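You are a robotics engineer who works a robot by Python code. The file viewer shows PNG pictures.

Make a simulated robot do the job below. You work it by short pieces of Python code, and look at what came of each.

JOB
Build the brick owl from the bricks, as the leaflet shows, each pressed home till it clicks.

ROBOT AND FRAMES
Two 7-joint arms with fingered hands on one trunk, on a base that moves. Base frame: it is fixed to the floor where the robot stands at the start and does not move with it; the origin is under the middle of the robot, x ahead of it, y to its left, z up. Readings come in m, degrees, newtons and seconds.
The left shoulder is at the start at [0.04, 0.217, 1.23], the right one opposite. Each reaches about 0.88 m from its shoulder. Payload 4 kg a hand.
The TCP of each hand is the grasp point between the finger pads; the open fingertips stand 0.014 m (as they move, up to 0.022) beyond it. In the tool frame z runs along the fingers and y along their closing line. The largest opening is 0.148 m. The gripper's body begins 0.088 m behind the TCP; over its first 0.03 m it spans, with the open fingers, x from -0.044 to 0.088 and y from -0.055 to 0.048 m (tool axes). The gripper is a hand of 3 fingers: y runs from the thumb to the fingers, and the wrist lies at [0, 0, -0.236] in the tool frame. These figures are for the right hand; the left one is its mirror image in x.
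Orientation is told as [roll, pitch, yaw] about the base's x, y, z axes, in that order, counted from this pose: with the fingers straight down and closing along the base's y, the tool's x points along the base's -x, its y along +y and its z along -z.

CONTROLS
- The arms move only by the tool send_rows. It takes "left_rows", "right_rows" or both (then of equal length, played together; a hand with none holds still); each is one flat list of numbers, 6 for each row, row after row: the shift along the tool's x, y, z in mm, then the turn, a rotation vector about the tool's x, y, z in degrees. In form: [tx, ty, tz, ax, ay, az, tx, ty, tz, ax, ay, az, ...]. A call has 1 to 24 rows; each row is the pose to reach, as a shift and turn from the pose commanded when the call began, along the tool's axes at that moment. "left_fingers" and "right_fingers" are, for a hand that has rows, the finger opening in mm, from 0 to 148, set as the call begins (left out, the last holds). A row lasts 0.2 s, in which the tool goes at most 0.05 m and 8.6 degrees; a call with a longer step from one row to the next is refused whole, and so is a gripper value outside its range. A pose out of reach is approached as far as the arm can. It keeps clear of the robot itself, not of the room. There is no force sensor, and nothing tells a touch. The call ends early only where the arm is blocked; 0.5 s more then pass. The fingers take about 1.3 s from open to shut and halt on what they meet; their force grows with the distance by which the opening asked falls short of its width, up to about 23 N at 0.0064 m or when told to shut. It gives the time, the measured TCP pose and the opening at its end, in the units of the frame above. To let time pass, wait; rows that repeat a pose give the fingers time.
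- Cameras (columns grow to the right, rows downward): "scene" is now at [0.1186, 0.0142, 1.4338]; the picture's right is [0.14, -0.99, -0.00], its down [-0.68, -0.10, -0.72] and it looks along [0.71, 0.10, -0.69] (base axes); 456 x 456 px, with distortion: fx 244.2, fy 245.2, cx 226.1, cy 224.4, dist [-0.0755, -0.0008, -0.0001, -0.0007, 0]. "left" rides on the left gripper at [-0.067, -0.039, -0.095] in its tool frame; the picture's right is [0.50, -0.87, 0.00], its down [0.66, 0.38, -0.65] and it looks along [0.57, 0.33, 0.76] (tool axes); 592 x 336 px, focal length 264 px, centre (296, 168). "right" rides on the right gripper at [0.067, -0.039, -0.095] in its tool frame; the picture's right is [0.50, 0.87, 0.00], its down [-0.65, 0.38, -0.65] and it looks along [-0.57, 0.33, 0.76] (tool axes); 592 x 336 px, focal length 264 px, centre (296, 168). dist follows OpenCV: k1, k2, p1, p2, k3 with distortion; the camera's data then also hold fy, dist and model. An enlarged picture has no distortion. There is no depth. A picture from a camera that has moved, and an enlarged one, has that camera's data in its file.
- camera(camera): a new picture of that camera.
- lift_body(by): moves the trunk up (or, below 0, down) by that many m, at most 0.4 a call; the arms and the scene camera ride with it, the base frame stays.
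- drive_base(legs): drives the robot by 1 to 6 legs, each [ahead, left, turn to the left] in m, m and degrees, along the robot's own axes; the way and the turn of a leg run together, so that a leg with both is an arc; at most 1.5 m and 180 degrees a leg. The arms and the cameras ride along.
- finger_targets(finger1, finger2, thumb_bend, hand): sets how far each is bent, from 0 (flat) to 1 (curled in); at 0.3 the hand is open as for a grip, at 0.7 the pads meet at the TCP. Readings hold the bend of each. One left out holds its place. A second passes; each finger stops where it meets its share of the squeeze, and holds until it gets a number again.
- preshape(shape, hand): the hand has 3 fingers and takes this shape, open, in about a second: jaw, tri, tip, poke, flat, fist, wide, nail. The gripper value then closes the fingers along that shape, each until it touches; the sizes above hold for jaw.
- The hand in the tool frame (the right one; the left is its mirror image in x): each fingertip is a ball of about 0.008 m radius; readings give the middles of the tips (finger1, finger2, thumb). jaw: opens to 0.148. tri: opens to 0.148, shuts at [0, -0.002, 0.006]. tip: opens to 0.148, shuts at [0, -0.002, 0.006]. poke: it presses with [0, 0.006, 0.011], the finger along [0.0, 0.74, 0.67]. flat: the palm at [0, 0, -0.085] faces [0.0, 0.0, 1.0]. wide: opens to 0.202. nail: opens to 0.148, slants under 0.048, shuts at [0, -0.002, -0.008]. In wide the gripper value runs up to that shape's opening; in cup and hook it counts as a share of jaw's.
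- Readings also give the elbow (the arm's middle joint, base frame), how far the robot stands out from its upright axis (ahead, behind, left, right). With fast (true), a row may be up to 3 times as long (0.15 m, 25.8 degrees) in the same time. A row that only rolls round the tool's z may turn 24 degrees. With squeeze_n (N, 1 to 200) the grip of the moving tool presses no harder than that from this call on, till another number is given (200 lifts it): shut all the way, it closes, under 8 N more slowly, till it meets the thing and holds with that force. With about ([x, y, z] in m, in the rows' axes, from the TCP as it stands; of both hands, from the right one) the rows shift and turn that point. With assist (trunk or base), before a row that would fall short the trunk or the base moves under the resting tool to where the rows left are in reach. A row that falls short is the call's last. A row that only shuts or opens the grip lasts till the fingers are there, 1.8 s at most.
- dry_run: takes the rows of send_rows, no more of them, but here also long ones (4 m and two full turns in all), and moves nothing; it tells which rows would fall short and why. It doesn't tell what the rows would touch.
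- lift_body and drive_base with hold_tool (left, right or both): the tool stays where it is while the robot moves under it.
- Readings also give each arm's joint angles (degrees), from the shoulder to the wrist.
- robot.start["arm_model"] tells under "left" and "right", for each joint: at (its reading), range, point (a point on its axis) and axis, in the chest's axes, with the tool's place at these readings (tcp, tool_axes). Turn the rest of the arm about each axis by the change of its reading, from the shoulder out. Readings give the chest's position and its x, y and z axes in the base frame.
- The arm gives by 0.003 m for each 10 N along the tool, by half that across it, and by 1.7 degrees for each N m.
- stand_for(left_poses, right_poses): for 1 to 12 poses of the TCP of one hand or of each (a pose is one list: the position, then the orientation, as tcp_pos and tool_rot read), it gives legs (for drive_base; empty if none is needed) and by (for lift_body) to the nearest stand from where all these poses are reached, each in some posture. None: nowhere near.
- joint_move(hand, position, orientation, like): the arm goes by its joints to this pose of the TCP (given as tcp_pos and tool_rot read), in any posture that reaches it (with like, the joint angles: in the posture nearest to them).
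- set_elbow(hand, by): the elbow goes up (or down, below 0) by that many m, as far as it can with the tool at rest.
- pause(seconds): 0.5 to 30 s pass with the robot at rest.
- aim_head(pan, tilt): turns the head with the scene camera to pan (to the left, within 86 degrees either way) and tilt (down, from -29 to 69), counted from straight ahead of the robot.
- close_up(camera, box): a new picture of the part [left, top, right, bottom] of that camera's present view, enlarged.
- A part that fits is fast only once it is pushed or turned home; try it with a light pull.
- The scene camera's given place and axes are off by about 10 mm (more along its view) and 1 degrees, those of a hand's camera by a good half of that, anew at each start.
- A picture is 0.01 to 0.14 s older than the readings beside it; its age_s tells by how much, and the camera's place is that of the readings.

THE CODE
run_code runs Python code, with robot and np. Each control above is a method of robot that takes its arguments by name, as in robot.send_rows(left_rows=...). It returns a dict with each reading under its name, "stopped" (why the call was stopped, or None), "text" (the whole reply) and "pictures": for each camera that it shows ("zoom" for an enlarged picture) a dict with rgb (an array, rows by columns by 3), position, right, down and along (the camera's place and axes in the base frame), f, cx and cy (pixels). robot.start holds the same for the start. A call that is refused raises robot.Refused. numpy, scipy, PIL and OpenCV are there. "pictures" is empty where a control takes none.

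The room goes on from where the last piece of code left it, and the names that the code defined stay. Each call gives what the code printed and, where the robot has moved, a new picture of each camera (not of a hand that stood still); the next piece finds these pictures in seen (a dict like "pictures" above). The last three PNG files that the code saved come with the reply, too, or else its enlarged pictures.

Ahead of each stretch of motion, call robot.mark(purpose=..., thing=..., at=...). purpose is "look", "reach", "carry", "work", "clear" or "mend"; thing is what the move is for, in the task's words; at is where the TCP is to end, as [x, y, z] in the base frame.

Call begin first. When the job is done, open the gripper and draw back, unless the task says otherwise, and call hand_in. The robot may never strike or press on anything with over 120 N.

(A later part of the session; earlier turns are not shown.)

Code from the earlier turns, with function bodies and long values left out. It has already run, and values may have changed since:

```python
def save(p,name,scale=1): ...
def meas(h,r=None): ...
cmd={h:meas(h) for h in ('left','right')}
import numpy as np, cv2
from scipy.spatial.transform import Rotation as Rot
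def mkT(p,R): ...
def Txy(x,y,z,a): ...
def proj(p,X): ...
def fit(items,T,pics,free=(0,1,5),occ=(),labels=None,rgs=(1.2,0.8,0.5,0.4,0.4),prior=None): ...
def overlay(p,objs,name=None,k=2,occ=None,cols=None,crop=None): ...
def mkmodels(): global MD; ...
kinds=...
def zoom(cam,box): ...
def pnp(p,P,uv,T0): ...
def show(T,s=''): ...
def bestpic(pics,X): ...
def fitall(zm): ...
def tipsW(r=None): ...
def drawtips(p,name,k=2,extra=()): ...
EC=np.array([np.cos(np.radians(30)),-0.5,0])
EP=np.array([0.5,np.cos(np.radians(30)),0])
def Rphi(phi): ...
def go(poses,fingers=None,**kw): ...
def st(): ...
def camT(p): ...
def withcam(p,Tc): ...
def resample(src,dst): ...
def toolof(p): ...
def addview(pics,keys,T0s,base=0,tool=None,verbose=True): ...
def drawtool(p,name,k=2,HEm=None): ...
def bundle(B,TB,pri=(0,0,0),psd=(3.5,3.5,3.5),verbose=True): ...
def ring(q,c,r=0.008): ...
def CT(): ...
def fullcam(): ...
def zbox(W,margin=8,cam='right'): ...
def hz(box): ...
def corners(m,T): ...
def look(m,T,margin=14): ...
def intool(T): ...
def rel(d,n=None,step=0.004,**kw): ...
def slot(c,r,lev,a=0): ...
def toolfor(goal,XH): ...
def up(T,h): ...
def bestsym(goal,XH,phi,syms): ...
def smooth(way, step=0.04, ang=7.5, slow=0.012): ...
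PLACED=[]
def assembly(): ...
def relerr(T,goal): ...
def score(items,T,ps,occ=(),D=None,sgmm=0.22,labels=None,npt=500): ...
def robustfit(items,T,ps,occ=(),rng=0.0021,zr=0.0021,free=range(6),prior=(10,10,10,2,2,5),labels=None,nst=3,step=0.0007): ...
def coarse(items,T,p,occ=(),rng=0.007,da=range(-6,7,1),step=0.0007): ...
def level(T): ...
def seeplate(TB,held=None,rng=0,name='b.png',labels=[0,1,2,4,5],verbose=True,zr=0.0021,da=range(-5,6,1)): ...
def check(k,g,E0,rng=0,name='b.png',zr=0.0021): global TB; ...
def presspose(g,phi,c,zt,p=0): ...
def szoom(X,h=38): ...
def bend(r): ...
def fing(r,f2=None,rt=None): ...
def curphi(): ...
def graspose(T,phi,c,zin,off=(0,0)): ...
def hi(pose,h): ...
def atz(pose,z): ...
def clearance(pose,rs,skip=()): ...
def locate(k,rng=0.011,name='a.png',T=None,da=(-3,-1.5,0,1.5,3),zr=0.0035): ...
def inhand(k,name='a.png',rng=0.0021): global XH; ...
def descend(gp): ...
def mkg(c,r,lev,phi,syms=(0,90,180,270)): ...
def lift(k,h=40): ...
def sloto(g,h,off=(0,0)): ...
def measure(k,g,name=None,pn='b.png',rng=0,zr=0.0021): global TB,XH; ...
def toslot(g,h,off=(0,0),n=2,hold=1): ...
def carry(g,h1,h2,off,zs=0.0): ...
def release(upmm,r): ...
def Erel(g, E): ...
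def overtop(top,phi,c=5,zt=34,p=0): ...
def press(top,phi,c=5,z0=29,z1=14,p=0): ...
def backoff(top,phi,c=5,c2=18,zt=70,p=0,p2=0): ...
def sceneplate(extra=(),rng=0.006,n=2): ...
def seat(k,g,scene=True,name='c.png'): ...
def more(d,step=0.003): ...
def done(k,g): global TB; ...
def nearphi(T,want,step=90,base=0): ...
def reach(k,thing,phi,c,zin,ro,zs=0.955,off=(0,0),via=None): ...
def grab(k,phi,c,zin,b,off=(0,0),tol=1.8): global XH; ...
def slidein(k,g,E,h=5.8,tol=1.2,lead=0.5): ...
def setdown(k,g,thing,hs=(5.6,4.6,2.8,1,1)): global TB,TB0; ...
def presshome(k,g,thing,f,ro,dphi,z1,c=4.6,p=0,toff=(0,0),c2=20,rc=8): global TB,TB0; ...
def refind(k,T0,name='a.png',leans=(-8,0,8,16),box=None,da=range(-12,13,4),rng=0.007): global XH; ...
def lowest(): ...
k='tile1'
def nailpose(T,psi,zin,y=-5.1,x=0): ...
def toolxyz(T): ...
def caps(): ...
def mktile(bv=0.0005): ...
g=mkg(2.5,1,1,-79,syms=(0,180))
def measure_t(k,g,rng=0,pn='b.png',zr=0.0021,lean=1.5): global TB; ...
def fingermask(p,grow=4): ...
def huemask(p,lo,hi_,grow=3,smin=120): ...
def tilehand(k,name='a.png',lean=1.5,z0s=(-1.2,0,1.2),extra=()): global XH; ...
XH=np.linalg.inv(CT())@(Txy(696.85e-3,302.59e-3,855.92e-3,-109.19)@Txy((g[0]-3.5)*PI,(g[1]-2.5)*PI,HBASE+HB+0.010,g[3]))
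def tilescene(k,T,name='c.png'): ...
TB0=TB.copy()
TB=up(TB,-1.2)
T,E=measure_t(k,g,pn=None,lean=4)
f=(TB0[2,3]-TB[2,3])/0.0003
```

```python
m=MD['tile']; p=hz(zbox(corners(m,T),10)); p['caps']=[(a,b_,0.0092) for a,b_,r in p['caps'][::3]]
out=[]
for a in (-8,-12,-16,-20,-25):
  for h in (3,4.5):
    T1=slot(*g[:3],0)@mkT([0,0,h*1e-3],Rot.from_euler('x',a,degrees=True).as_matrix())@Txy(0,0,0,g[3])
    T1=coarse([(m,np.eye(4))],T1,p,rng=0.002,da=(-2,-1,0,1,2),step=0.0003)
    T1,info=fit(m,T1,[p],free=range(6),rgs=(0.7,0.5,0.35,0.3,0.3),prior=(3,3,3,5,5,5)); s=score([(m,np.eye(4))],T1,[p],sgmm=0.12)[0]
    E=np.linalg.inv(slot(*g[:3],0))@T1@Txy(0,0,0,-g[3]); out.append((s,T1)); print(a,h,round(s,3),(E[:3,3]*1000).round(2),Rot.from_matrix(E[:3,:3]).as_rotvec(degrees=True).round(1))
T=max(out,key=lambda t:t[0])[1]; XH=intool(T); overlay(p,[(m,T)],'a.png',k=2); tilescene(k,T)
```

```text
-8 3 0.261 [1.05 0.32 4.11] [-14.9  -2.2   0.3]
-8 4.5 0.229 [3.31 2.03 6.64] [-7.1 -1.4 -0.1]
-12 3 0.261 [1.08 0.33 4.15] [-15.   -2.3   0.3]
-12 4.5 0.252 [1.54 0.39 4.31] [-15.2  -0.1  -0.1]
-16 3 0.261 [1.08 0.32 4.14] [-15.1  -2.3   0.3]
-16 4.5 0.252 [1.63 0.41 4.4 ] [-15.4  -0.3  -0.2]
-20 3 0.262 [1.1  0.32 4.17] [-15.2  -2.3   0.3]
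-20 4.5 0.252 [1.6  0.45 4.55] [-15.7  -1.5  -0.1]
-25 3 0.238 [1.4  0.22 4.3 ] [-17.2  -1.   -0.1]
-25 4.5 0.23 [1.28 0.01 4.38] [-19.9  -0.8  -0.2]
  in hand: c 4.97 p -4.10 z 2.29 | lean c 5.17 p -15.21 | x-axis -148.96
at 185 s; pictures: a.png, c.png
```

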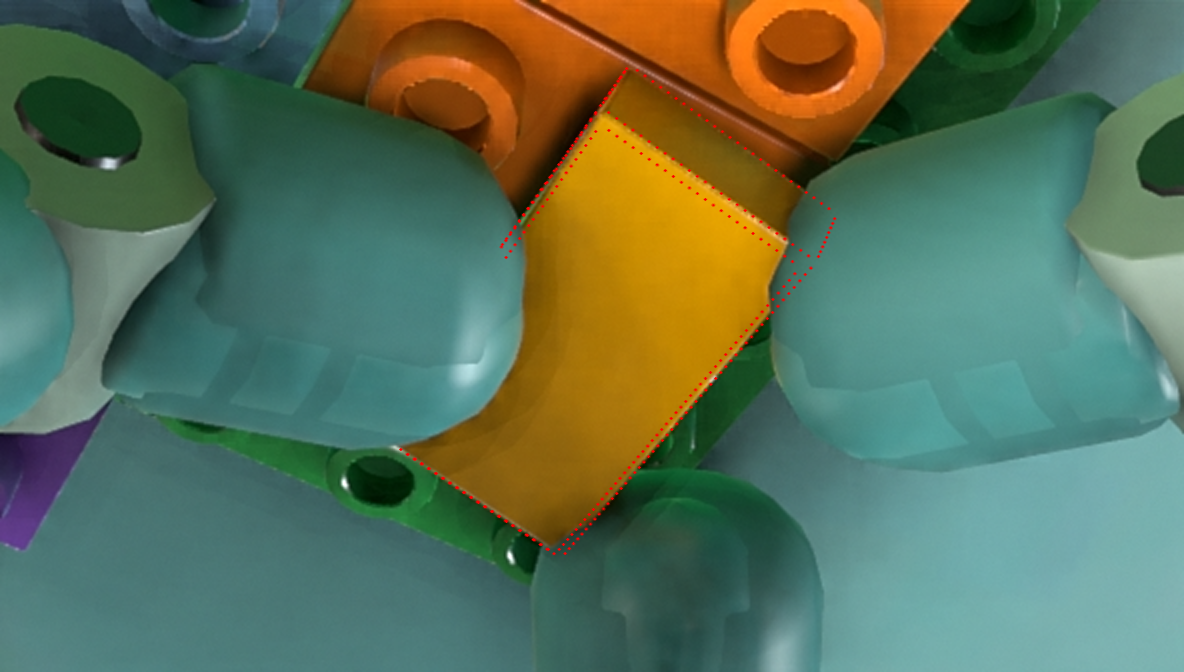

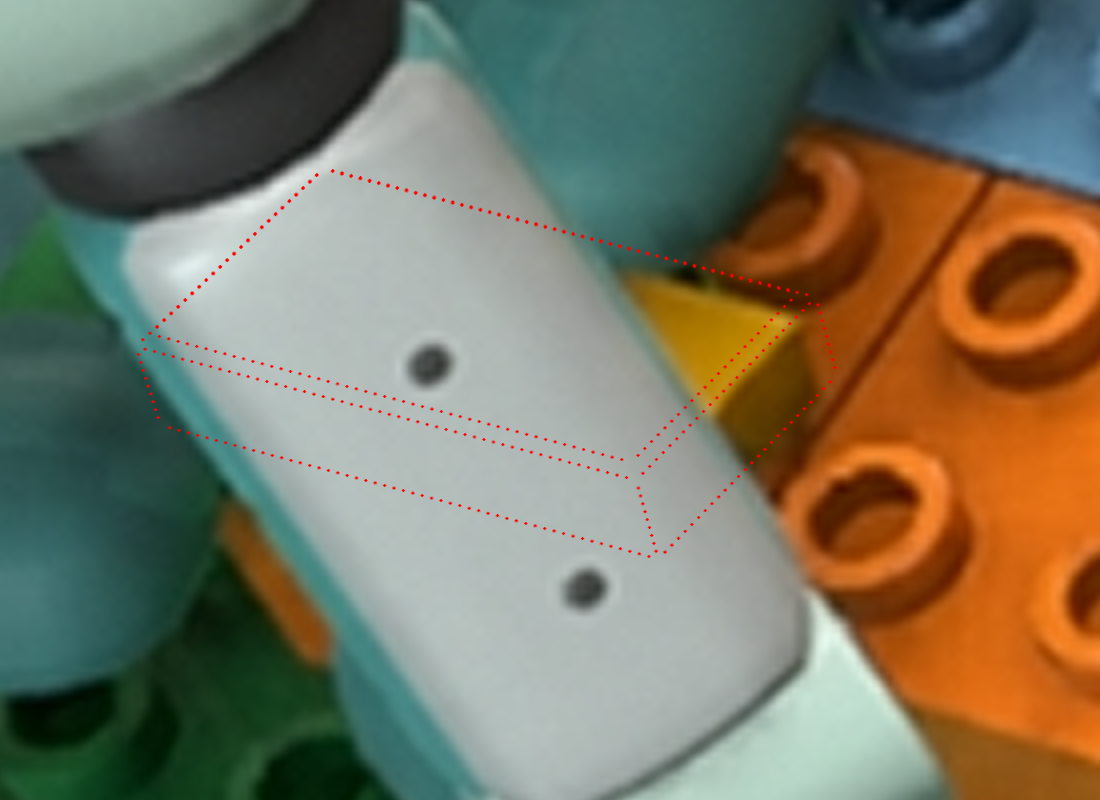

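```python
p0,R=cmd['right']; go([(p0,R),(p0+[0,0,0.001],R),(p0+[0,0,0.001],R)],fingers=36); st()
TB=level(TB0)
E0=Erel(g,mkT([0,0,0.0037],Rot.from_euler('x',-6,degrees=True).as_matrix())); E=check(k,g,E0,rng=0.006)
save(look(MD['tile'],slot(*g),20),'a.png',2)
```

```text
tcp [674.9 328.2 889.3] err [1.2 0.4 2.3] roterr [ 0.16 -0.24  0.  ] rot [-1.1, -1.2, 72.7] w 0.0372 bend [0.65, 0.65, 0.53]
 tips r [25.9 26.1 27.9] z [-7.9 -7.2 -7.9] q [82.0, 7.6, -97.0, 77.2, -126.5, 95.4, 89.2] t 187.6
plate [695.7  302.18 855.13] [   0.13   -0.4  -109.02]
   {'n': 2751, 'N': 2860, 'med': 0.07, 'inl': 0.78, 'sd': array([0.01, 0.02, 0.03, 0.04, 0.04, 0.02]), 'score': 0.272}
tile1 {'n': 351, 'N': 409, 'med': 0.044, 'inl': 0.78, 'sd': array([0.04, 0.24, 0.29, 0.31, 0.49, 0.17]), 'score': 0.271}
  brick vs slot: mm [-1.36 -0.4   4.47] deg [15.47  2.43  0.36]
at 188 s; pictures: scene, right, b.png, a.png
```

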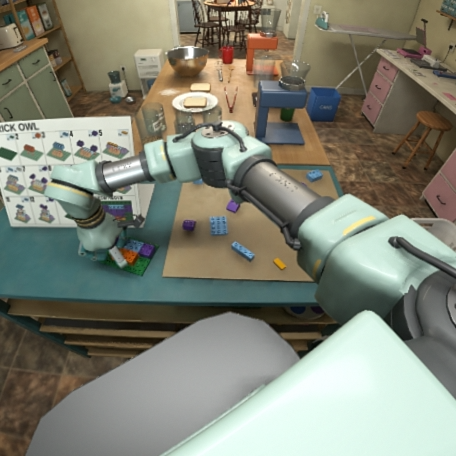

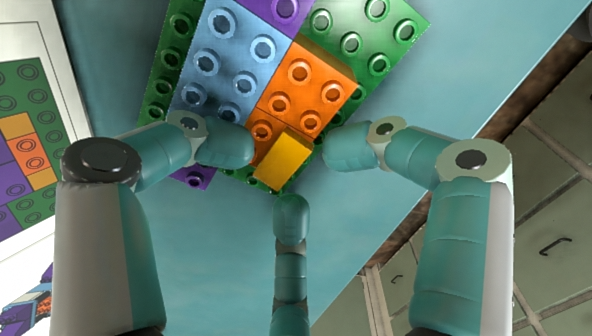

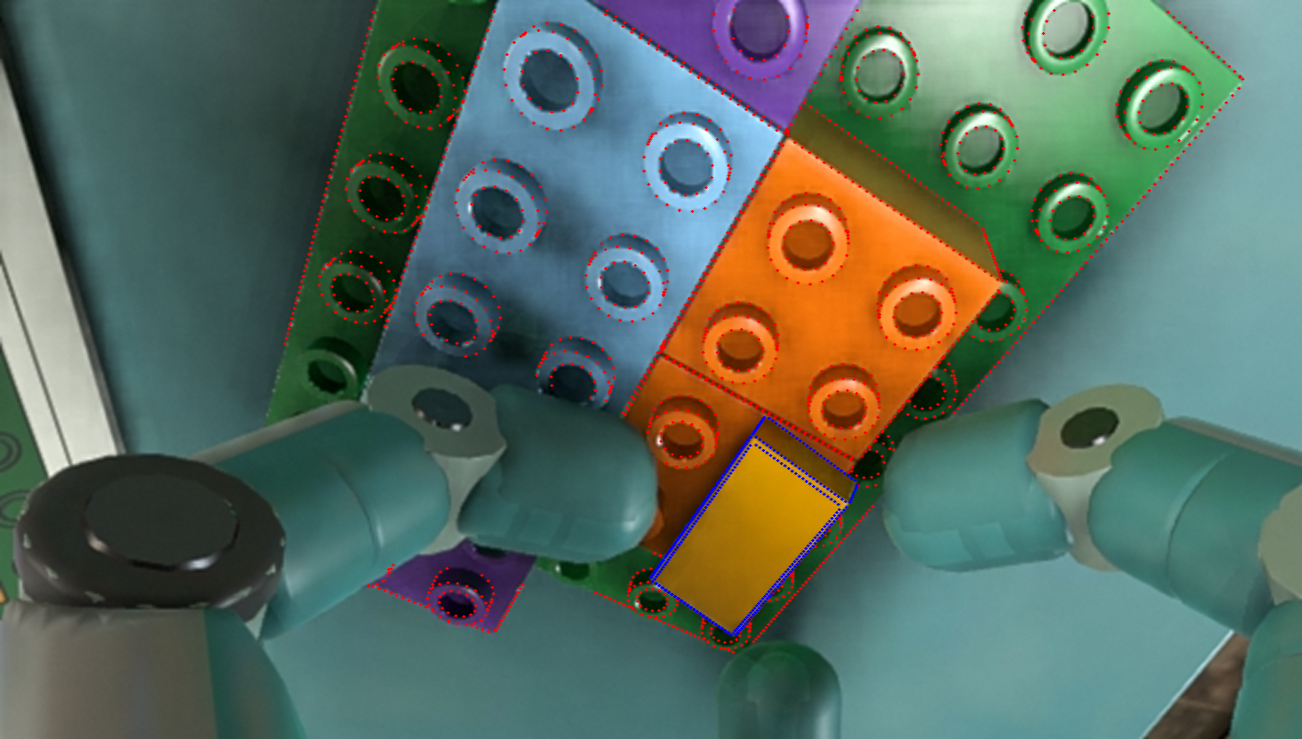

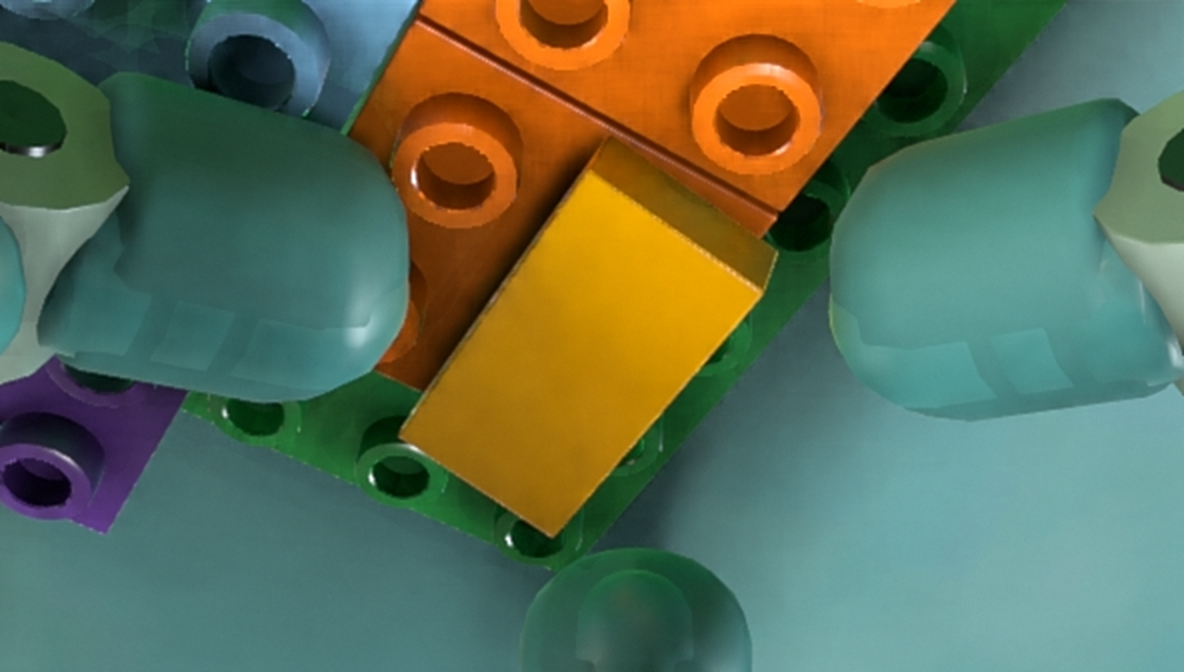

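```python
import inspect
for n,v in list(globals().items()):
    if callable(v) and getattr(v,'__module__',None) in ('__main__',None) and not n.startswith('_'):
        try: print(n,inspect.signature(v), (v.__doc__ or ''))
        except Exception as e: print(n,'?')
print(PLACED)
print(TB, k, g)
print(cmd['right'], meas('right'))
print(EC,EP)
print({kk:type(v) for kk,v in MD.items()})
print(kinds)
```

```text
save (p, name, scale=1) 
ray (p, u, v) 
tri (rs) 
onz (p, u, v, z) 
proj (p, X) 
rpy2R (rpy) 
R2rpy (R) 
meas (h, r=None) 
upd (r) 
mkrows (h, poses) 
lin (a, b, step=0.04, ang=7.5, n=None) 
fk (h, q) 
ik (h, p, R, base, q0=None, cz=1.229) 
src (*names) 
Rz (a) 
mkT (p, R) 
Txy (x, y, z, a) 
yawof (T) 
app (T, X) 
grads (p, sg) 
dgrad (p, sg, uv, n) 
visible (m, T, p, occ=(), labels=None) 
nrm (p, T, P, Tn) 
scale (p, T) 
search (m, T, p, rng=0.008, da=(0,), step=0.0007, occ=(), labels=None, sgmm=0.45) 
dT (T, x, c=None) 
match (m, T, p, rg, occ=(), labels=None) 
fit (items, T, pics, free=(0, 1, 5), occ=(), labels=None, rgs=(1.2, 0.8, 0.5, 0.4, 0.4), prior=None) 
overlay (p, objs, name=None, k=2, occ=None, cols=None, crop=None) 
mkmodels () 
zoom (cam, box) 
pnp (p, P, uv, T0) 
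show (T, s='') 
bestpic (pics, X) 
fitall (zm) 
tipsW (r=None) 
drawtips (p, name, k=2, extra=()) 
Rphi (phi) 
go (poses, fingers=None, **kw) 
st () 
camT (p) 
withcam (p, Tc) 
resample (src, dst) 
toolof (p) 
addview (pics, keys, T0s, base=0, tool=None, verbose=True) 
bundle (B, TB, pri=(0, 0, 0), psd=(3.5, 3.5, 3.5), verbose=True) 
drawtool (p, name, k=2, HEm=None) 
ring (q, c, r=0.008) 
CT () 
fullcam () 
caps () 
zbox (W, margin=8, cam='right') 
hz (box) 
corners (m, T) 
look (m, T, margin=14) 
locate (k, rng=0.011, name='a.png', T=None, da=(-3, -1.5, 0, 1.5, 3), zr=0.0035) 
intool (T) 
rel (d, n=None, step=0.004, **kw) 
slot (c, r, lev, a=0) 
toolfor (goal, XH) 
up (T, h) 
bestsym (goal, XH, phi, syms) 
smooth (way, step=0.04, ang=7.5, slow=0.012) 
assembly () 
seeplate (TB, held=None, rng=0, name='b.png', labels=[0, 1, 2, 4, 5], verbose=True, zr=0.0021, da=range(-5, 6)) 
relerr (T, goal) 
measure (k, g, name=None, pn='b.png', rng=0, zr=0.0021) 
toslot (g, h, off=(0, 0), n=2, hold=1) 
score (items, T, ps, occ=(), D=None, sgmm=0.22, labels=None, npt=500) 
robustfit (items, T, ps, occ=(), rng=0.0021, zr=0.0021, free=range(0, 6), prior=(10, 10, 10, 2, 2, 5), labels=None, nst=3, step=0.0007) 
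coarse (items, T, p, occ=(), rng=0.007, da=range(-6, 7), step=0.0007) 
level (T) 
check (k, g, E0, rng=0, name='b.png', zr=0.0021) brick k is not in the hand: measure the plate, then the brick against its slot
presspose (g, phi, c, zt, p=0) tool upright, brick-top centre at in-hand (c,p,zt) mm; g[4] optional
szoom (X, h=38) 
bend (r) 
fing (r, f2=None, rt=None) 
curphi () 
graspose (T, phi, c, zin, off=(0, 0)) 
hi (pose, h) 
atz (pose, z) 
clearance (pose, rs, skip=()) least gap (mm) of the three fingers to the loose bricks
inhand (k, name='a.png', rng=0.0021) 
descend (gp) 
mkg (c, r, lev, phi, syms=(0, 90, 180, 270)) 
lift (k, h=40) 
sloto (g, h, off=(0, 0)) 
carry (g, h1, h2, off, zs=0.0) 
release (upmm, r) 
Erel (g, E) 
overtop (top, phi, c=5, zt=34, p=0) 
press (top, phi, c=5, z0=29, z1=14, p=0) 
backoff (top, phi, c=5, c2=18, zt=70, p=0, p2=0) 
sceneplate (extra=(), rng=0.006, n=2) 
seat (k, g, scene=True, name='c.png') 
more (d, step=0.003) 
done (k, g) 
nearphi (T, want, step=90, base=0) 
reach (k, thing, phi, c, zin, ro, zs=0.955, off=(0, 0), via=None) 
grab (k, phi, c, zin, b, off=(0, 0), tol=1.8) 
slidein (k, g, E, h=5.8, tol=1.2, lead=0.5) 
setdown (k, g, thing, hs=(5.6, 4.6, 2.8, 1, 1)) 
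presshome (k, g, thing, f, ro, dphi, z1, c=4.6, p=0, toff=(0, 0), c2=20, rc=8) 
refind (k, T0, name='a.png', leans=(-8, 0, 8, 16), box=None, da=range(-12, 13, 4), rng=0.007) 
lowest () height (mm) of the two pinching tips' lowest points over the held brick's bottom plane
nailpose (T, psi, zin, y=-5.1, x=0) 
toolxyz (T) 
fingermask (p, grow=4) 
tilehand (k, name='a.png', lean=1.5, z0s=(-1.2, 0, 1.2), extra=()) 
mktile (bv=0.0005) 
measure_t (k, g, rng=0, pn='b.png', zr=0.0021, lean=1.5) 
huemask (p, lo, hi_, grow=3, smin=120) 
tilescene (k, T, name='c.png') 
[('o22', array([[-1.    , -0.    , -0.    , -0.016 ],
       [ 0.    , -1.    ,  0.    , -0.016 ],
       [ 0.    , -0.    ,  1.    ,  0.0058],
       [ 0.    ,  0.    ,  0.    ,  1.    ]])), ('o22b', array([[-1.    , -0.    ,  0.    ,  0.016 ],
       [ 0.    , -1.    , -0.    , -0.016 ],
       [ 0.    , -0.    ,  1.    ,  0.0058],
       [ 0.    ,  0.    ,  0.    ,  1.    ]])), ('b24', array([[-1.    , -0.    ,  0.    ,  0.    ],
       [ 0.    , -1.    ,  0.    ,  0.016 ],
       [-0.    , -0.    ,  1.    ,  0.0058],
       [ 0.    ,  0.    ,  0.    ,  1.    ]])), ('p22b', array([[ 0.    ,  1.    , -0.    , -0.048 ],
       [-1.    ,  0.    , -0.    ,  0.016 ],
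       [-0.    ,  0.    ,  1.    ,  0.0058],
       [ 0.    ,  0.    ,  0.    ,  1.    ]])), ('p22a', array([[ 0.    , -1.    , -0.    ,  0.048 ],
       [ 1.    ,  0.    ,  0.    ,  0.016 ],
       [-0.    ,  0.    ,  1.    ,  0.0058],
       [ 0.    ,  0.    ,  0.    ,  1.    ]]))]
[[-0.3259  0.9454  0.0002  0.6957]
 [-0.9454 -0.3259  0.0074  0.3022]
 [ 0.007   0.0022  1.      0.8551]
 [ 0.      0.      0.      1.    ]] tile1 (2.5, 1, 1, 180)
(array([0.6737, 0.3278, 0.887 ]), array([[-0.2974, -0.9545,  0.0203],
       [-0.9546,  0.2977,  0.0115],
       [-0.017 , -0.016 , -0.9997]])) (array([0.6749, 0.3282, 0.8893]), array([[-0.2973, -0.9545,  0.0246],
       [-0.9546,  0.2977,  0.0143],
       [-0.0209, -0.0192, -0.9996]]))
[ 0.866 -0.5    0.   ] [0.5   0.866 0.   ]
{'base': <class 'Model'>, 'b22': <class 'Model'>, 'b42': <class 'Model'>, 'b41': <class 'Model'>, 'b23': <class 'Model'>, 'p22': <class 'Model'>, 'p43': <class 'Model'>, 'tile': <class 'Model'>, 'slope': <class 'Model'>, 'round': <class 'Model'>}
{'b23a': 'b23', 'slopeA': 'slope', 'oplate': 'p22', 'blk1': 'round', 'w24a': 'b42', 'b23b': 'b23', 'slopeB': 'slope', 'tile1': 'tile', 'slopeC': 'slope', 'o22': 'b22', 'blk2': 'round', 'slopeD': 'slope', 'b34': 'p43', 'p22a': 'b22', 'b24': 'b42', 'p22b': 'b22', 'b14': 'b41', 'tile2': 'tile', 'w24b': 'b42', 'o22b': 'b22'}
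at 188 s; pictures: none, as the robot has not moved
```

```python
import dis, sys
print(sys.version)
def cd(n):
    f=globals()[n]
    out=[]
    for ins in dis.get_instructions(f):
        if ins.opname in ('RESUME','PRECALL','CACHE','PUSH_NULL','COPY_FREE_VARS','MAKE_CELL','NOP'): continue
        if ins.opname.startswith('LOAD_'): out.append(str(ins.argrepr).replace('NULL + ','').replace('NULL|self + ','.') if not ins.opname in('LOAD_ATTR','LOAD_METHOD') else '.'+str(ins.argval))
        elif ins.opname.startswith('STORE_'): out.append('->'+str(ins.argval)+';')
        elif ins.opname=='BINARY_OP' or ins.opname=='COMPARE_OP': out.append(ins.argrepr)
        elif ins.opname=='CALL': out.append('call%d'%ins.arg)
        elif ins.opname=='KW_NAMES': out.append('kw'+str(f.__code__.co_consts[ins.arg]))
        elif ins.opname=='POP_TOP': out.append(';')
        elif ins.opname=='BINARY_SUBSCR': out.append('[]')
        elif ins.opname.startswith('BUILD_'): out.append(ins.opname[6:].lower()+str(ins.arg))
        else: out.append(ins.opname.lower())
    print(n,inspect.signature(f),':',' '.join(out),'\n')
for n in ['presshome','release','overtop','press','backoff','Erel','seat','check','done','fing','bend','more']: cd(n)
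```

```text
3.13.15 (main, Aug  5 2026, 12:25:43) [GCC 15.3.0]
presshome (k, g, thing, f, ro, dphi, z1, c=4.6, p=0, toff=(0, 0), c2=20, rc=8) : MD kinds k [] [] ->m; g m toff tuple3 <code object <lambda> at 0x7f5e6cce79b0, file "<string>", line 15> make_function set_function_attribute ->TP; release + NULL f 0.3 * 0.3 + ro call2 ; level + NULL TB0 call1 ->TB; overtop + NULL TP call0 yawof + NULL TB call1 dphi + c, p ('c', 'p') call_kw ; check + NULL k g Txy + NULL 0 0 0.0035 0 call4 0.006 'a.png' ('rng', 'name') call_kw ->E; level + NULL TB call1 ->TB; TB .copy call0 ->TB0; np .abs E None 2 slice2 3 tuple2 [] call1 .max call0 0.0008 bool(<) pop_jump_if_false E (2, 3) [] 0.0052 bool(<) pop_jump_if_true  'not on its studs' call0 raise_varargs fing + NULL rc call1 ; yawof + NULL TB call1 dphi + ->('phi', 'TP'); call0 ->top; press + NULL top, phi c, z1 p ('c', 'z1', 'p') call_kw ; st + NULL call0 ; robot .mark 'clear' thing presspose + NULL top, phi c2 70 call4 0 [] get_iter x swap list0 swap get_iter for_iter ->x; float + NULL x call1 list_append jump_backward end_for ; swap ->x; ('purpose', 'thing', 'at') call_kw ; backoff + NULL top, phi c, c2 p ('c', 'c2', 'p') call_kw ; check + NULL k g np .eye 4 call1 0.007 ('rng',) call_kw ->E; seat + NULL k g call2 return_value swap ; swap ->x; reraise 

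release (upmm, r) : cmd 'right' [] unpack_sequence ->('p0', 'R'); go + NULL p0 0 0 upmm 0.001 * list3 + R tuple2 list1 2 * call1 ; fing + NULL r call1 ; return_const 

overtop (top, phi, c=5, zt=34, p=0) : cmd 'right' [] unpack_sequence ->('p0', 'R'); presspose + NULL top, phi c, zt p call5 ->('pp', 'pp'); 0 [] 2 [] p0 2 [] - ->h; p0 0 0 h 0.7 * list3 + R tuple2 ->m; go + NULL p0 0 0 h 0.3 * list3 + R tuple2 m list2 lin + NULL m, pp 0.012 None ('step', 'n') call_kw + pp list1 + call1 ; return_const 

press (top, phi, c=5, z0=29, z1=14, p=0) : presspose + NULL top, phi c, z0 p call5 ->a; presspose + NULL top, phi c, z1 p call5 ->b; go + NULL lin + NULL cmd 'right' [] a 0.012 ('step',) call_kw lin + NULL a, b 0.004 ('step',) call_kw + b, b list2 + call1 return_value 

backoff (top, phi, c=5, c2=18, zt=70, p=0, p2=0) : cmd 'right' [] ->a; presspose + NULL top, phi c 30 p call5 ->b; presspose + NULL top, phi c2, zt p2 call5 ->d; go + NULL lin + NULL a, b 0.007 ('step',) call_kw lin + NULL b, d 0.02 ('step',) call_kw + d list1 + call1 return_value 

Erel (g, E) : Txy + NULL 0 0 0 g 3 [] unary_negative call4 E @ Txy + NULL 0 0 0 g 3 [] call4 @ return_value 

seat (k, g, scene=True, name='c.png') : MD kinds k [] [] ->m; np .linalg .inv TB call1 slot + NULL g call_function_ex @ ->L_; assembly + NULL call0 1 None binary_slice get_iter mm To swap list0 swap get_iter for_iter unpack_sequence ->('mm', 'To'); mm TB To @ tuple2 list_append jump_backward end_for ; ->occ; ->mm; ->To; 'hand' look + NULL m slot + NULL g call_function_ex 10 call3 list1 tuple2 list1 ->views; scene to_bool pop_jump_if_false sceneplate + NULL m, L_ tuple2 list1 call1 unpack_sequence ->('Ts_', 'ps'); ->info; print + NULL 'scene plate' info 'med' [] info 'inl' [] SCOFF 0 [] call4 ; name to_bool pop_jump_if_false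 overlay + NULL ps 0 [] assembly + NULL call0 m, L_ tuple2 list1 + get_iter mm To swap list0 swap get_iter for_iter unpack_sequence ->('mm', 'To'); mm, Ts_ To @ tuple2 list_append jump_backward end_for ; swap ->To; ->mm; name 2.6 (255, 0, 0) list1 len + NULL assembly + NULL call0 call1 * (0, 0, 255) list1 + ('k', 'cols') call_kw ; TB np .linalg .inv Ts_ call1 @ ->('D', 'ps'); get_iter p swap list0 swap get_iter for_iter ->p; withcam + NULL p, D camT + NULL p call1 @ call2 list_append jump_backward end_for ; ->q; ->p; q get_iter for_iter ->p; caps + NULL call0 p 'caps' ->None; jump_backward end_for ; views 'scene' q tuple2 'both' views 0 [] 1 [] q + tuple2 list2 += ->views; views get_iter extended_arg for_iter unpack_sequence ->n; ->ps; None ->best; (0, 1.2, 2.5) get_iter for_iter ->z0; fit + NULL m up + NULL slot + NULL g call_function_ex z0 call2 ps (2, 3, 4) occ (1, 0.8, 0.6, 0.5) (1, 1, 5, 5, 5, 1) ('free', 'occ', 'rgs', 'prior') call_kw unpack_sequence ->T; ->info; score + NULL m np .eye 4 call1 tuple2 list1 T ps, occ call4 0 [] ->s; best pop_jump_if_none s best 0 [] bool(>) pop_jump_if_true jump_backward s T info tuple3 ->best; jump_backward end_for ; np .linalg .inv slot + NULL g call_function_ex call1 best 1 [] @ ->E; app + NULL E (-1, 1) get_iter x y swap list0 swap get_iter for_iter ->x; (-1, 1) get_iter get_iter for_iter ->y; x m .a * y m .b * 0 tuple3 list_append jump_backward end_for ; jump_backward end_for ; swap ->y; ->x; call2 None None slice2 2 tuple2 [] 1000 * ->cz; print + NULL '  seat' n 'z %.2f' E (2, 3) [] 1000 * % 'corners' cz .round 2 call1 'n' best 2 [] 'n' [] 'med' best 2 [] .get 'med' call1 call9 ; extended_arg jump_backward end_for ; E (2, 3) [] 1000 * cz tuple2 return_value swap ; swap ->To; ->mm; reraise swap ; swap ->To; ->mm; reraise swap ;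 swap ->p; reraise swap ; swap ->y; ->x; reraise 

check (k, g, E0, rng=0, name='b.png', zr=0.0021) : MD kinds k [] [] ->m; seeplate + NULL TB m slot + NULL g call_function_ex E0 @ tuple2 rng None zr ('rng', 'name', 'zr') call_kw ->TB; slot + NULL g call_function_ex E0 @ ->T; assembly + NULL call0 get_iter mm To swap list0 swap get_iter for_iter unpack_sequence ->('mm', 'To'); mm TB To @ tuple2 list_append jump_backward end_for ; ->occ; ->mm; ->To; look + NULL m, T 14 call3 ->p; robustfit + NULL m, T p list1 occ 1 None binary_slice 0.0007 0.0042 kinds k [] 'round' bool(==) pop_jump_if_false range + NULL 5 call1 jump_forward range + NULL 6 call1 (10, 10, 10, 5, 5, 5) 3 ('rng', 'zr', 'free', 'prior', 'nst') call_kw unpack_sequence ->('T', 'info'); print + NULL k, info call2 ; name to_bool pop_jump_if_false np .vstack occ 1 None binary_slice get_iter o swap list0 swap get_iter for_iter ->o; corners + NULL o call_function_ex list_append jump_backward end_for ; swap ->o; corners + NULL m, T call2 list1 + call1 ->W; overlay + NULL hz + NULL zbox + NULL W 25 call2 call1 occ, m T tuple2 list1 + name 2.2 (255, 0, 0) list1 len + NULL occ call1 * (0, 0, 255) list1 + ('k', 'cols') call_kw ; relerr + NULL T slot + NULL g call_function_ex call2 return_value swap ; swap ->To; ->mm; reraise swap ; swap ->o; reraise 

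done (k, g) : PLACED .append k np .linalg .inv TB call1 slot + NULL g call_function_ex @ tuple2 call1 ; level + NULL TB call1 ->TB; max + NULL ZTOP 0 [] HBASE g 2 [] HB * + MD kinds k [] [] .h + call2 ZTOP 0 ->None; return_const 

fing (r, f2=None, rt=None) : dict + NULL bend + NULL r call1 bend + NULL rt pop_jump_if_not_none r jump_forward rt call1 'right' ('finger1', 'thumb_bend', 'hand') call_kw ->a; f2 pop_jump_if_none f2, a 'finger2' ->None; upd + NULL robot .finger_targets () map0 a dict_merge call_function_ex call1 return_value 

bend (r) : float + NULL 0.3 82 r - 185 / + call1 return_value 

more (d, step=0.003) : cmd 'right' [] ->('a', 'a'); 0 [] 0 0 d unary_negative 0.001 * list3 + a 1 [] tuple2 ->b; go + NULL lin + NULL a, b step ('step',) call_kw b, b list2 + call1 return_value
at 188 s; pictures: none, as the robot has not moved
```

```python
for n in ['reach','grab','graspose','descend','lift','carry','slidein','setdown','toslot','sloto','toolfor','mkg','measure','nailpose','tilehand','measure_t','tilescene','smooth','slot','Rphi','nearphi','clearance','inhand','lowest','look','szoom','sceneplate','locate']: cd(n)
```

```text
d swap list0 swap get_iter for_iter ->('d', 'd'); 0 [] list_append jump_backward end_for ; swap ->d; call1 ->Pd; len + NULL Pd call1 ->n; min + NULL 9 n 4 // call2 ->k; k 1 bool(>) pop_jump_if_false np .vstack 2 Pd 0 [] * Pd, k 0 -1 slice3 [] - Pd 2 Pd -1 [] * Pd -2 k unary_negative 2 - -1 slice3 [] - list3 call1 ->ext; np .stack range + NULL 3 call1 get_iter i swap list0 swap get_iter for_iter ->i; np .convolve ext None None slice2 i tuple2 [] np .ones 2 k * 1 + call1 2 k * 1 + / 'valid' call3 list_append jump_backward end_for ; swap ->i; 1 call2 ->Pd; np .linalg .norm np .diff Pd 0 ('axis',) call_kw 1 ('axis',) call_kw ->dl; np .array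 zip + NULL dense None -1 binary_slice dense 1 None binary_slice call2 get_iter a b swap list0 swap get_iter for_iter unpack_sequence ->('a', 'b'); np .degrees Rot .from_matrix a 1 [] .T b 1 [] @ call1 .magnitude call0 call1 list_append jump_backward end_for ; swap ->b; ->a; call1 ->da; np .r_ 0 np .cumsum dl call1 tuple2 [] ->s; np .minimum s s -1 [] s - call2 1 None binary_slice ->e; np .minimum step, slow 0.55 e * + call2 ->v; np .r_ 0 np .cumsum np .maximum dl v / da ang / call2 call1 tuple2 [] ->t; int + NULL np .ceil t -1 [] 1.04 * call1 call1 ->N; list0 ->out; np .linspace 0 t -1 [] N 1 + call3 1 None binary_slice get_iter for_iter ->x; np .interp x t np .arange n call1 call3 ->f; min + NULL int + NULL f call1 n 2 - call2 ->i; f i - ->u; out .append Pd, i [] 1 u - * Pd, i 1 + [] u * + dense, i [] 1 [] Rot .from_rotvec u Rot .from_matrix dense, i [] 1 [] .T dense, i 1 + [] 1 [] @ call1 .as_rotvec call0 * call1 .as_matrix call0 @ tuple2 call1 ; jump_backward end_for ; np .array way -1 [] 0 [] float call2 way -1 [] 1 [] tuple2 out -1 ->None; out return_value swap ; swap ->w; reraise swap ; swap ->d; reraise swap ; swap ->i; reraise swap ; swap ->b; ->a; reraise 

slot (c, r, lev, a=0) : TB Txy + NULL c 3.5 - PI * r 2.5 - PI * HBASE lev HB * + a call4 @ return_value 

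Rphi (phi) : rpy2R + NULL 0 0 phi 150 + list3 call1 return_value 

nearphi (T, want, step=90, base=0) : yawof + NULL T call1 base + ->('y', 'y'); step round + NULL want, y - step / call1 * + return_value 

clearance (pose, rs, skip=()) : mkT + NULL pose call_function_ex ->T; list0 ->out; zip + NULL list0 ((0.866, 0.5), (-0.866, 0.5), (0, -1)) list_extend rs call2 get_iter extended_arg for_iter unpack_sequence ->u; unpack_sequence ->('r', 'z'); np .r_ u 0 tuple2 [] ->u; np .radians np .clip 48 0.45 r 8 - * - -20 48 call3 call1 ->s; u, r 3 + * 0.001 * 0 0 z 1 + 0.001 * list3 + ->('a', 'a'); 0.024 u np .sin s call1 * 0 0 np .cos s call1 unary_negative list3 + * + ->('b', 'u'); 0.045 * list0 (0, 0, -0.09) list_extend + ->c; app + NULL T np .array (0, 0.5, 1) get_iter t swap list0 swap get_iter for_iter ->('t', 'a'); b, a - t * + list_append jump_backward end_for ; swap ->t; (0.15, 0.3) get_iter t swap list0 swap get_iter for_iter ->('t', 'b'); c, b - t * + list_append jump_backward end_for ; swap ->t; + call1 call2 ->Pts; (999, None) ->best; B .items call0 get_iter extended_arg for_iter unpack_sequence ->k; ->Tk; k, skip contains_op pop_jump_if_true k dict + NULL PLACED call1 contains_op pop_jump_if_false jump_backward MD kinds k [] [] ->m; app + NULL np .linalg .inv Tk call1 Pts call2 ->L; m .h 0.004 + ->h; np .linalg .norm np .maximum np .abs L 0 0 h 2 / list3 - call1 m .a m .b h 2 / list3 - 0 call2 1 ('axis',) call_kw .min call0 1000 * 12 - ->d; d best 0 [] bool(<) pop_jump_if_true jump_backward round + NULL float + NULL d call1 1 call2 k tuple2 ->best; extended_arg jump_backward end_for ; out .append best call1 ; extended_arg jump_backward end_for ; out return_value swap ; swap ->t; reraise swap ; swap ->t; reraise 

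inhand (k, name='a.png', rng=0.0021) : MD kinds k [] [] ->m; CT + NULL call0 XH @ ->T; look + NULL m, T 18 call3 ->p; kinds k [] 'round' == ->rnd; rnd to_bool pop_jump_if_true coarse + NULL m np .eye 4 call1 tuple2 list1 T, p 0.0028 range + NULL -6 7 2 call3 ('rng', 'da') call_kw ->T; robustfit + NULL m, T p list1 rng 0.0021 rnd to_bool pop_jump_if_false range + NULL 5 call1 jump_forward range + NULL 6 call1 (10, 10, 10, 8, 8, 8) ('rng', 'zr', 'free', 'prior') call_kw unpack_sequence ->('T', 'info'); fit + NULL m, T p list1 rnd to_bool pop_jump_if_false range + NULL 5 call1 jump_forward range + NULL 6 call1 (0.9, 0.7, 0.5, 0.4) (10, 10, 10, 8, 8, 8) ('free', 'rgs', 'prior') call_kw unpack_sequence ->('T', 'info'); print + NULL k, info call2 ; intool + NULL T call1 ->XH; name to_bool pop_jump_if_false overlay + NULL p, m T tuple2 list1 name 2 ('k',) call_kw ; T, info tuple2 return_value 

lowest () : list0 ->o; np .array last 'right_fingertips' [] call1 0 2 list2 [] get_iter for_iter ->t; np .hypot t None 2 binary_slice call_function_ex ->r; np .r_ t None 2 binary_slice r / 0 tuple2 [] ->('u', 't'); u 0.005 * + 0 0 np .interp r list0 (0.008, 0.02, 0.039, 0.082) list_extend list0 (0.008, 0.007, 0.0053, 0) list_extend call3 list3 + ->c; o .append round + NULL app + NULL np .linalg .inv XH call1 c call2 2 [] 0.008 - 1000 * 1 call2 call1 ; jump_backward end_for ; o return_value 

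look (m, T, margin=14) : hz + NULL zbox + NULL corners + NULL m, T call2 margin call2 call1 return_value 

szoom (X, h=38) : proj + NULL robot .camera 'scene' ('camera',) call_kw 'pictures' [] 'scene' [] X call2 unpack_sequence ->('u', 'v'); zoom + NULL 'scene' u, h - v, h - u, h + v, h + list4 call2 return_value 

sceneplate (extra=(), rng=0.006, n=2) : assembly + NULL call0 list + NULL extra call1 + ->items; robot .camera 'scene' ('camera',) call_kw 'pictures' [] 'scene' [] ->full; level + NULL TB call1 ->('T', 'T'); None 3 slice2 3 tuple2 copy copy [] SCOFF 0 [] += swap swap ->None; proj + NULL full, T None 3 slice2 3 tuple2 [] 0 0 ZTOP 0 [] 2 / list3 + call2 unpack_sequence ->('u', 'v'); (0, 0.37) None n binary_slice get_iter d swap list0 swap get_iter for_iter ->d; zoom + NULL 'scene' u 38 - d + v 38 - d + u 38 + d + v 38 + d + list4 call2 list_append jump_backward end_for ; ->ps; ->d; ps get_iter for_iter ->p; caps + NULL call0 get_iter a b r swap list0 swap get_iter for_iter unpack_sequence ->('a', 'b'); ->('r', 'a'); SCOFF 0 [] + b SCOFF 0 [] + r 0.002 + tuple3 list_append jump_backward end_for ; swap ->r; ->b; ->a; p 'caps' ->None; jump_backward end_for ; coarse + NULL items, T ps 0 [] rng (-1, 0, 1) 0.0006 ('rng', 'da', 'step') call_kw ->T; extra get_iter m To swap list0 swap get_iter for_iter unpack_sequence ->('m', 'To'); m, T To @ tuple2 list_append jump_backward end_for ; ->occ; ->m; ->To; fit + NULL items, T ps range + NULL 6 call1 (1.5, 1.2, 1, 0.8) (10, 10, 10, 1, 1, 2) ('free', 'rgs', 'prior') call_kw unpack_sequence ->T; ->info; fit + NULL assembly + NULL call0 T, ps range + NULL 6 call1 extra get_iter m To swap list0 swap get_iter for_iter unpack_sequence ->('m', 'To'); m, T To @ tuple2 list_append jump_backward end_for ; swap ->To; ->m; (1, 0.8, 0.7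) (10, 10, 10, 1, 1, 2) ('free', 'occ', 'rgs', 'prior') call_kw unpack_sequence ->T; ->info; T TB - None 3 slice2 3 tuple2 [] SCOFF 0 ->None; T, ps info tuple3 return_value swap ; swap ->d; reraise swap ; swap ->r; ->b; ->a; reraise swap ; swap ->To; ->m; reraise swap ; swap ->To; ->m; reraise 

locate (k, rng=0.011, name='a.png', T=None, da=(-3, -1.5, 0, 1.5, 3), zr=0.0035) : MD kinds k [] [] ->('m', 'T'); pop_jump_if_not_none B k [] jump_forward T ->T; look + NULL m, T rng to_bool pop_jump_if_false 22 jump_forward 14 call3 ->p; kinds k [] 'round' == ->rnd; rng to_bool pop_jump_if_false coarse + NULL m np .eye 4 call1 tuple2 list1 T, p rng, rnd to_bool pop_jump_if_false (0,) jump_forward da ('rng', 'da') call_kw ->T; robustfit + NULL m, T p list1 0.0021 zr, rnd to_bool pop_jump_if_false (0, 1, 2) jump_forward (0, 1, 2, 5) (10, 10, 4, 1, 1, 5) ('rng', 'zr', 'free', 'prior') call_kw unpack_sequence ->('T', 'info'); show + NULL T, k call2 ; print + NULL '  ' info call2 ; name to_bool pop_jump_if_false overlay + NULL p, m T tuple2 list1 name 2 ('k',) call_kw ; T B k ->None; T, info tuple2 return_value
at 188 s; pictures: none, as the robot has not moved
```

```python
X=slot(*g)[:3,3]
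p=look(MD['tile'],slot(*g),60); save(p,'a.png',2)
q=szoom(X); save(q,'b.png',2)
r=robot.camera(camera='scene'); save(r['pictures']['scene'],'c.png',2)
print(r['text'])
```

```text
taken
at 188 s; pictures: a.png, b.png, c.png
```

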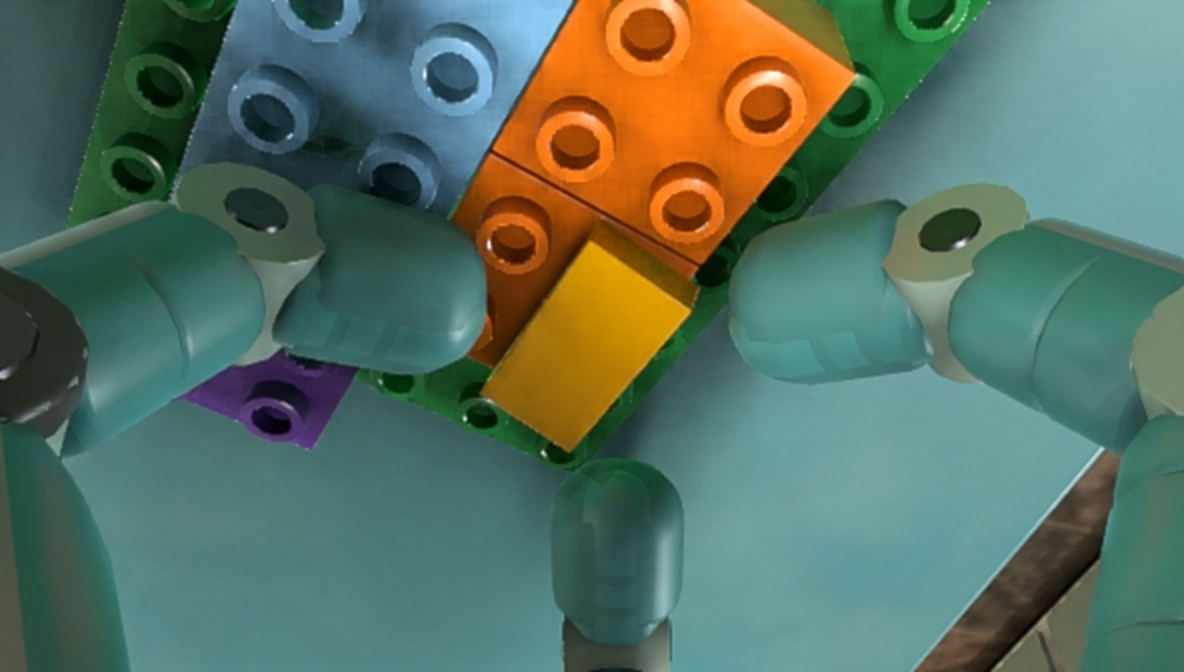

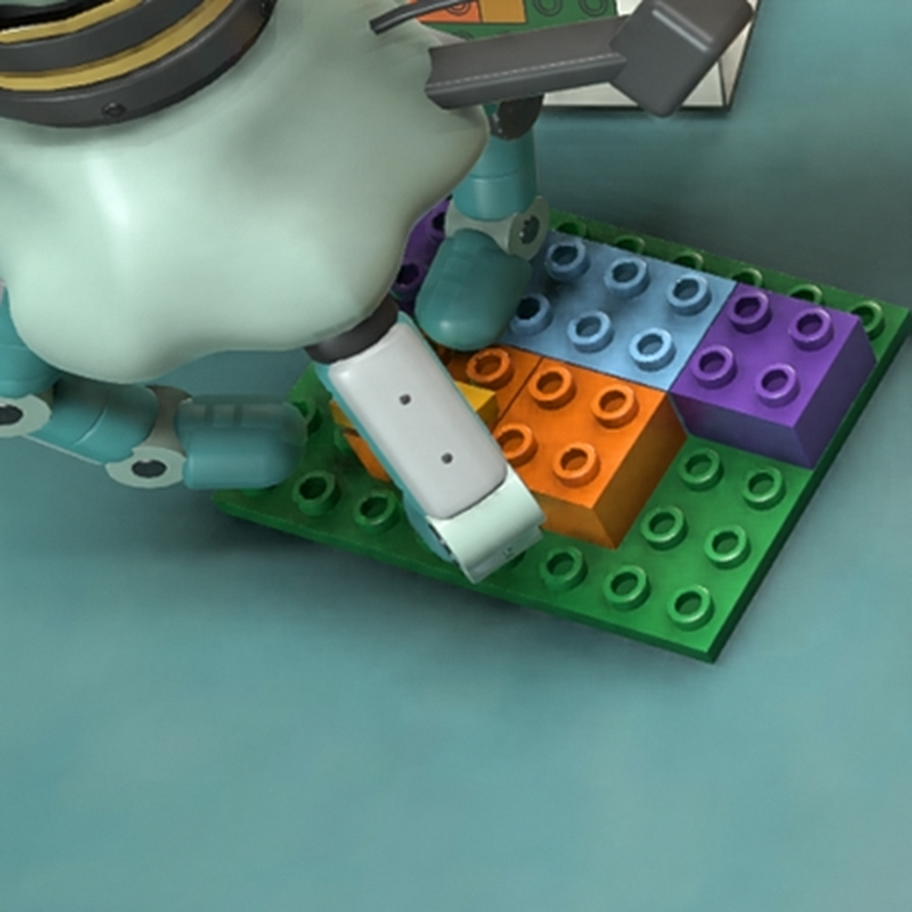

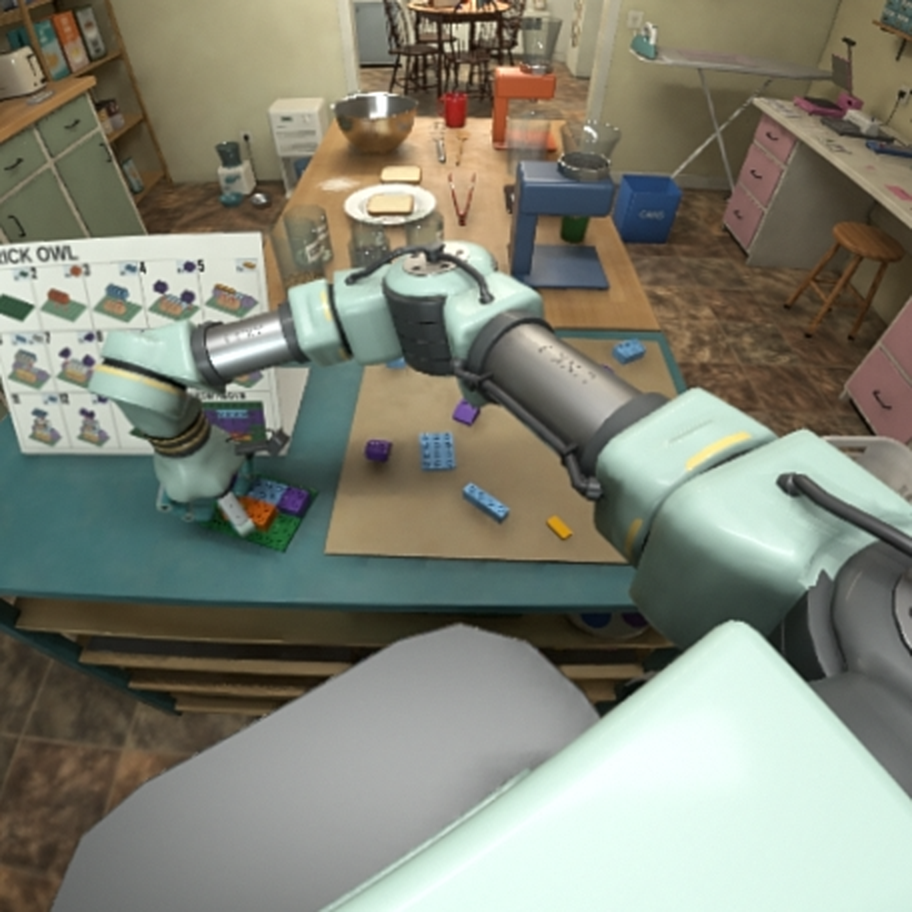

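```python
for n in ['reach','grab','graspose','descend','lift','carry','slidein','setdown','toslot','sloto','toolfor','mkg']: cd(n)
```

```text
reach (k, thing, phi, c, zin, ro, zs=0.955, off=(0, 0), via=None) : graspose + NULL B k [] phi, c zin, off call5 ->gp; print + NULL 'phi' round + NULL phi 1 call2 clearance + NULL gp, ro 6 tuple2 (109, -12) ro 6 tuple2 list3 k list1 ('skip',) call_kw call3 ; robot .mark 'reach' thing, gp 0 [] get_iter x swap list0 swap get_iter for_iter ->x; float + NULL x call1 list_append jump_backward end_for ; swap ->x; ('purpose', 'thing', 'at') call_kw ; fing + NULL ro call1 ; cmd 'right' [] ->('a', 'a'); list1 via copy to_bool pop_jump_if_true ; list0 + atz + NULL gp max + NULL zs, gp 0 [] 2 [] 0.05 + call2 call2 hi + NULL gp 40 call2 list2 + ->way; smooth + NULL way call1 ->ps; go + NULL ps, ps -1 [] list1 + call1 ; st + NULL call0 ; locate + NULL k call1 unpack_sequence ->('T', 'info'); intool + NULL T call1 ; info return_value swap ; swap ->x; reraise 

grab (k, phi, c, zin, b, off=(0, 0), tol=1.8) : graspose + NULL B k [] phi, c zin, off call5 ->gp; descend + NULL gp call1 ; st + NULL call0 ; locate + NULL k 0 None ('rng', 'name') call_kw unpack_sequence ->('T', 'info'); intool + NULL T call1 ->XH; graspose + NULL T, phi c, zin off call5 ->('g2', 'g2'); 0 [] gp 0 [] - 1000 * ->e; np .abs e call1 .max call0 tol bool(>) pop_jump_if_false print + NULL 'correct' e call2 ; go + NULL g2, g2 list2 call1 ; locate + NULL k 0 None ('rng', 'name') call_kw unpack_sequence ->('T', 'info'); intool + NULL T call1 ->XH; upd + NULL robot .finger_targets b, b 'right' ('finger1', 'thumb_bend', 'hand') call_kw call1 ; st + NULL call0 ; inhand + NULL k 'b.png' ('name',) call_kw return_value 

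graspose (T, phi, c, zin, off=(0, 0)) : presspose + NULL app + NULL T, off 0 [] 0.001 * off 1 [] 0.001 * 0 list3 call2 phi, c zin call4 return_value 

descend (gp) : cmd 'right' [] ->a; hi + NULL gp 24 call2 ->m; go + NULL lin + NULL a, m 0.02 ('step',) call_kw lin + NULL m, gp 0.01 ('step',) call_kw + gp list1 + call1 return_value 

lift (k, h=40) : cmd 'right' [] unpack_sequence ->('p0', 'R'); go + NULL 4 12 25 h tuple4 get_iter z swap list0 swap get_iter for_iter ->('z', 'p0'); 0 0 z 0.001 * list3 + R tuple2 list_append jump_backward end_for ; swap ->z; call1 ; st + NULL call0 ; inhand + NULL k call1 return_value swap ; swap ->z; reraise 

carry (g, h1, h2, off, zs=0.0) : cmd 'right' [] ->a; toolfor + NULL sloto + NULL g, h1 off call3 XH call2 ->b; toolfor + NULL sloto + NULL g, h2 off call3 XH call2 ->c; max + NULL a 0 [] 2 [] b 0 [] 2 [] zs call3 ->('z', 'a'); list1 z, a 0 [] 2 [] 0.003 + bool(>) pop_jump_if_false atz + NULL a, z call2 list1 jump_forward list0 + atz + NULL b, z call2 c list2 + ->way; smooth + NULL way call1 ->ps; go + NULL ps, ps -1 [] list1 2 * + call1 return_value 

slidein (k, g, E, h=5.8, tol=1.2, lead=0.5) : range + NULL 3 call1 get_iter for_iter ->i; E None 2 slice2 3 tuple2 [] 1000 * ->e; np .clip e -1.5 1.5 call3 unary_negative 1.5 / lead * ->off; toslot + NULL g, h off, i 0 bool(==) pop_jump_if_false 3 jump_forward 2 ('n',) call_kw ; measure + NULL k, g None ('pn',) call_kw unpack_sequence ->('T', 'E'); np .abs E None 2 slice2 3 tuple2 [] call1 .max call0 1000 * tol bool(<) pop_jump_if_true jump_backward ; E return_value end_for ; E return_value 

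setdown (k, g, thing, hs=(5.6, 4.6, 2.8, 1, 1)) : robot .mark 'work' thing toolfor + NULL slot + NULL g call_function_ex XH call2 0 [] get_iter x swap list0 swap get_iter for_iter ->x; float + NULL x call1 list_append jump_backward end_for ; swap ->x; ('purpose', 'thing', 'at') call_kw ; TB .copy call0 ->TB0; go + NULL hs get_iter h swap list0 swap get_iter for_iter ->h; toolfor + NULL sloto + NULL g, h call2 XH call2 list_append jump_backward end_for ; swap ->h; call1 ; st + NULL call0 ; up + NULL TB 4 hs -1 [] - unary_negative 0.7 * call2 ->TB; measure + NULL k, g call2 unpack_sequence ->('T', 'E'); TB0 (2, 3) [] TB (2, 3) [] - 0.0003 / ->f; print + NULL 'force ~' round + NULL f 1 call2 call2 ; E, f tuple2 return_value swap ; swap ->x; reraise swap ; swap ->h; reraise 

toslot (g, h, off=(0, 0), n=2, hold=1) : lin + NULL cmd 'right' [] toolfor + NULL sloto + NULL g, h off call3 XH call2 n ('n',) call_kw ->ps; go + NULL ps, ps -1 [] list1 hold * + call1 return_value 

sloto (g, h, off=(0, 0)) : up + NULL slot + NULL g call_function_ex h call2 ->('T', 'T'); None 3 slice2 3 tuple2 copy copy [] TB None 3 slice2 None 3 slice2 tuple2 [] np .array off 0 [] off 1 [] 0 list3 call1 @ 0.001 * += swap swap ->None; T return_value 

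toolfor (goal, XH) : goal np .linalg .inv XH call1 @ ->('T', 'T'); None 3 slice2 3 tuple2 [] T None 3 slice2 None 3 slice2 tuple2 [] tuple2 return_value 

mkg (c, r, lev, phi, syms=(0, 90, 180, 270)) : bestsym + NULL slot + NULL c, r lev call3 XH phi, syms call4 ->('goal', 'c'); r, lev round + NULL yawof + NULL np .linalg .inv TB call1 goal @ call1 90 / call1 90 * tuple4 return_value
at 188 s; pictures: none, as the robot has not moved
```

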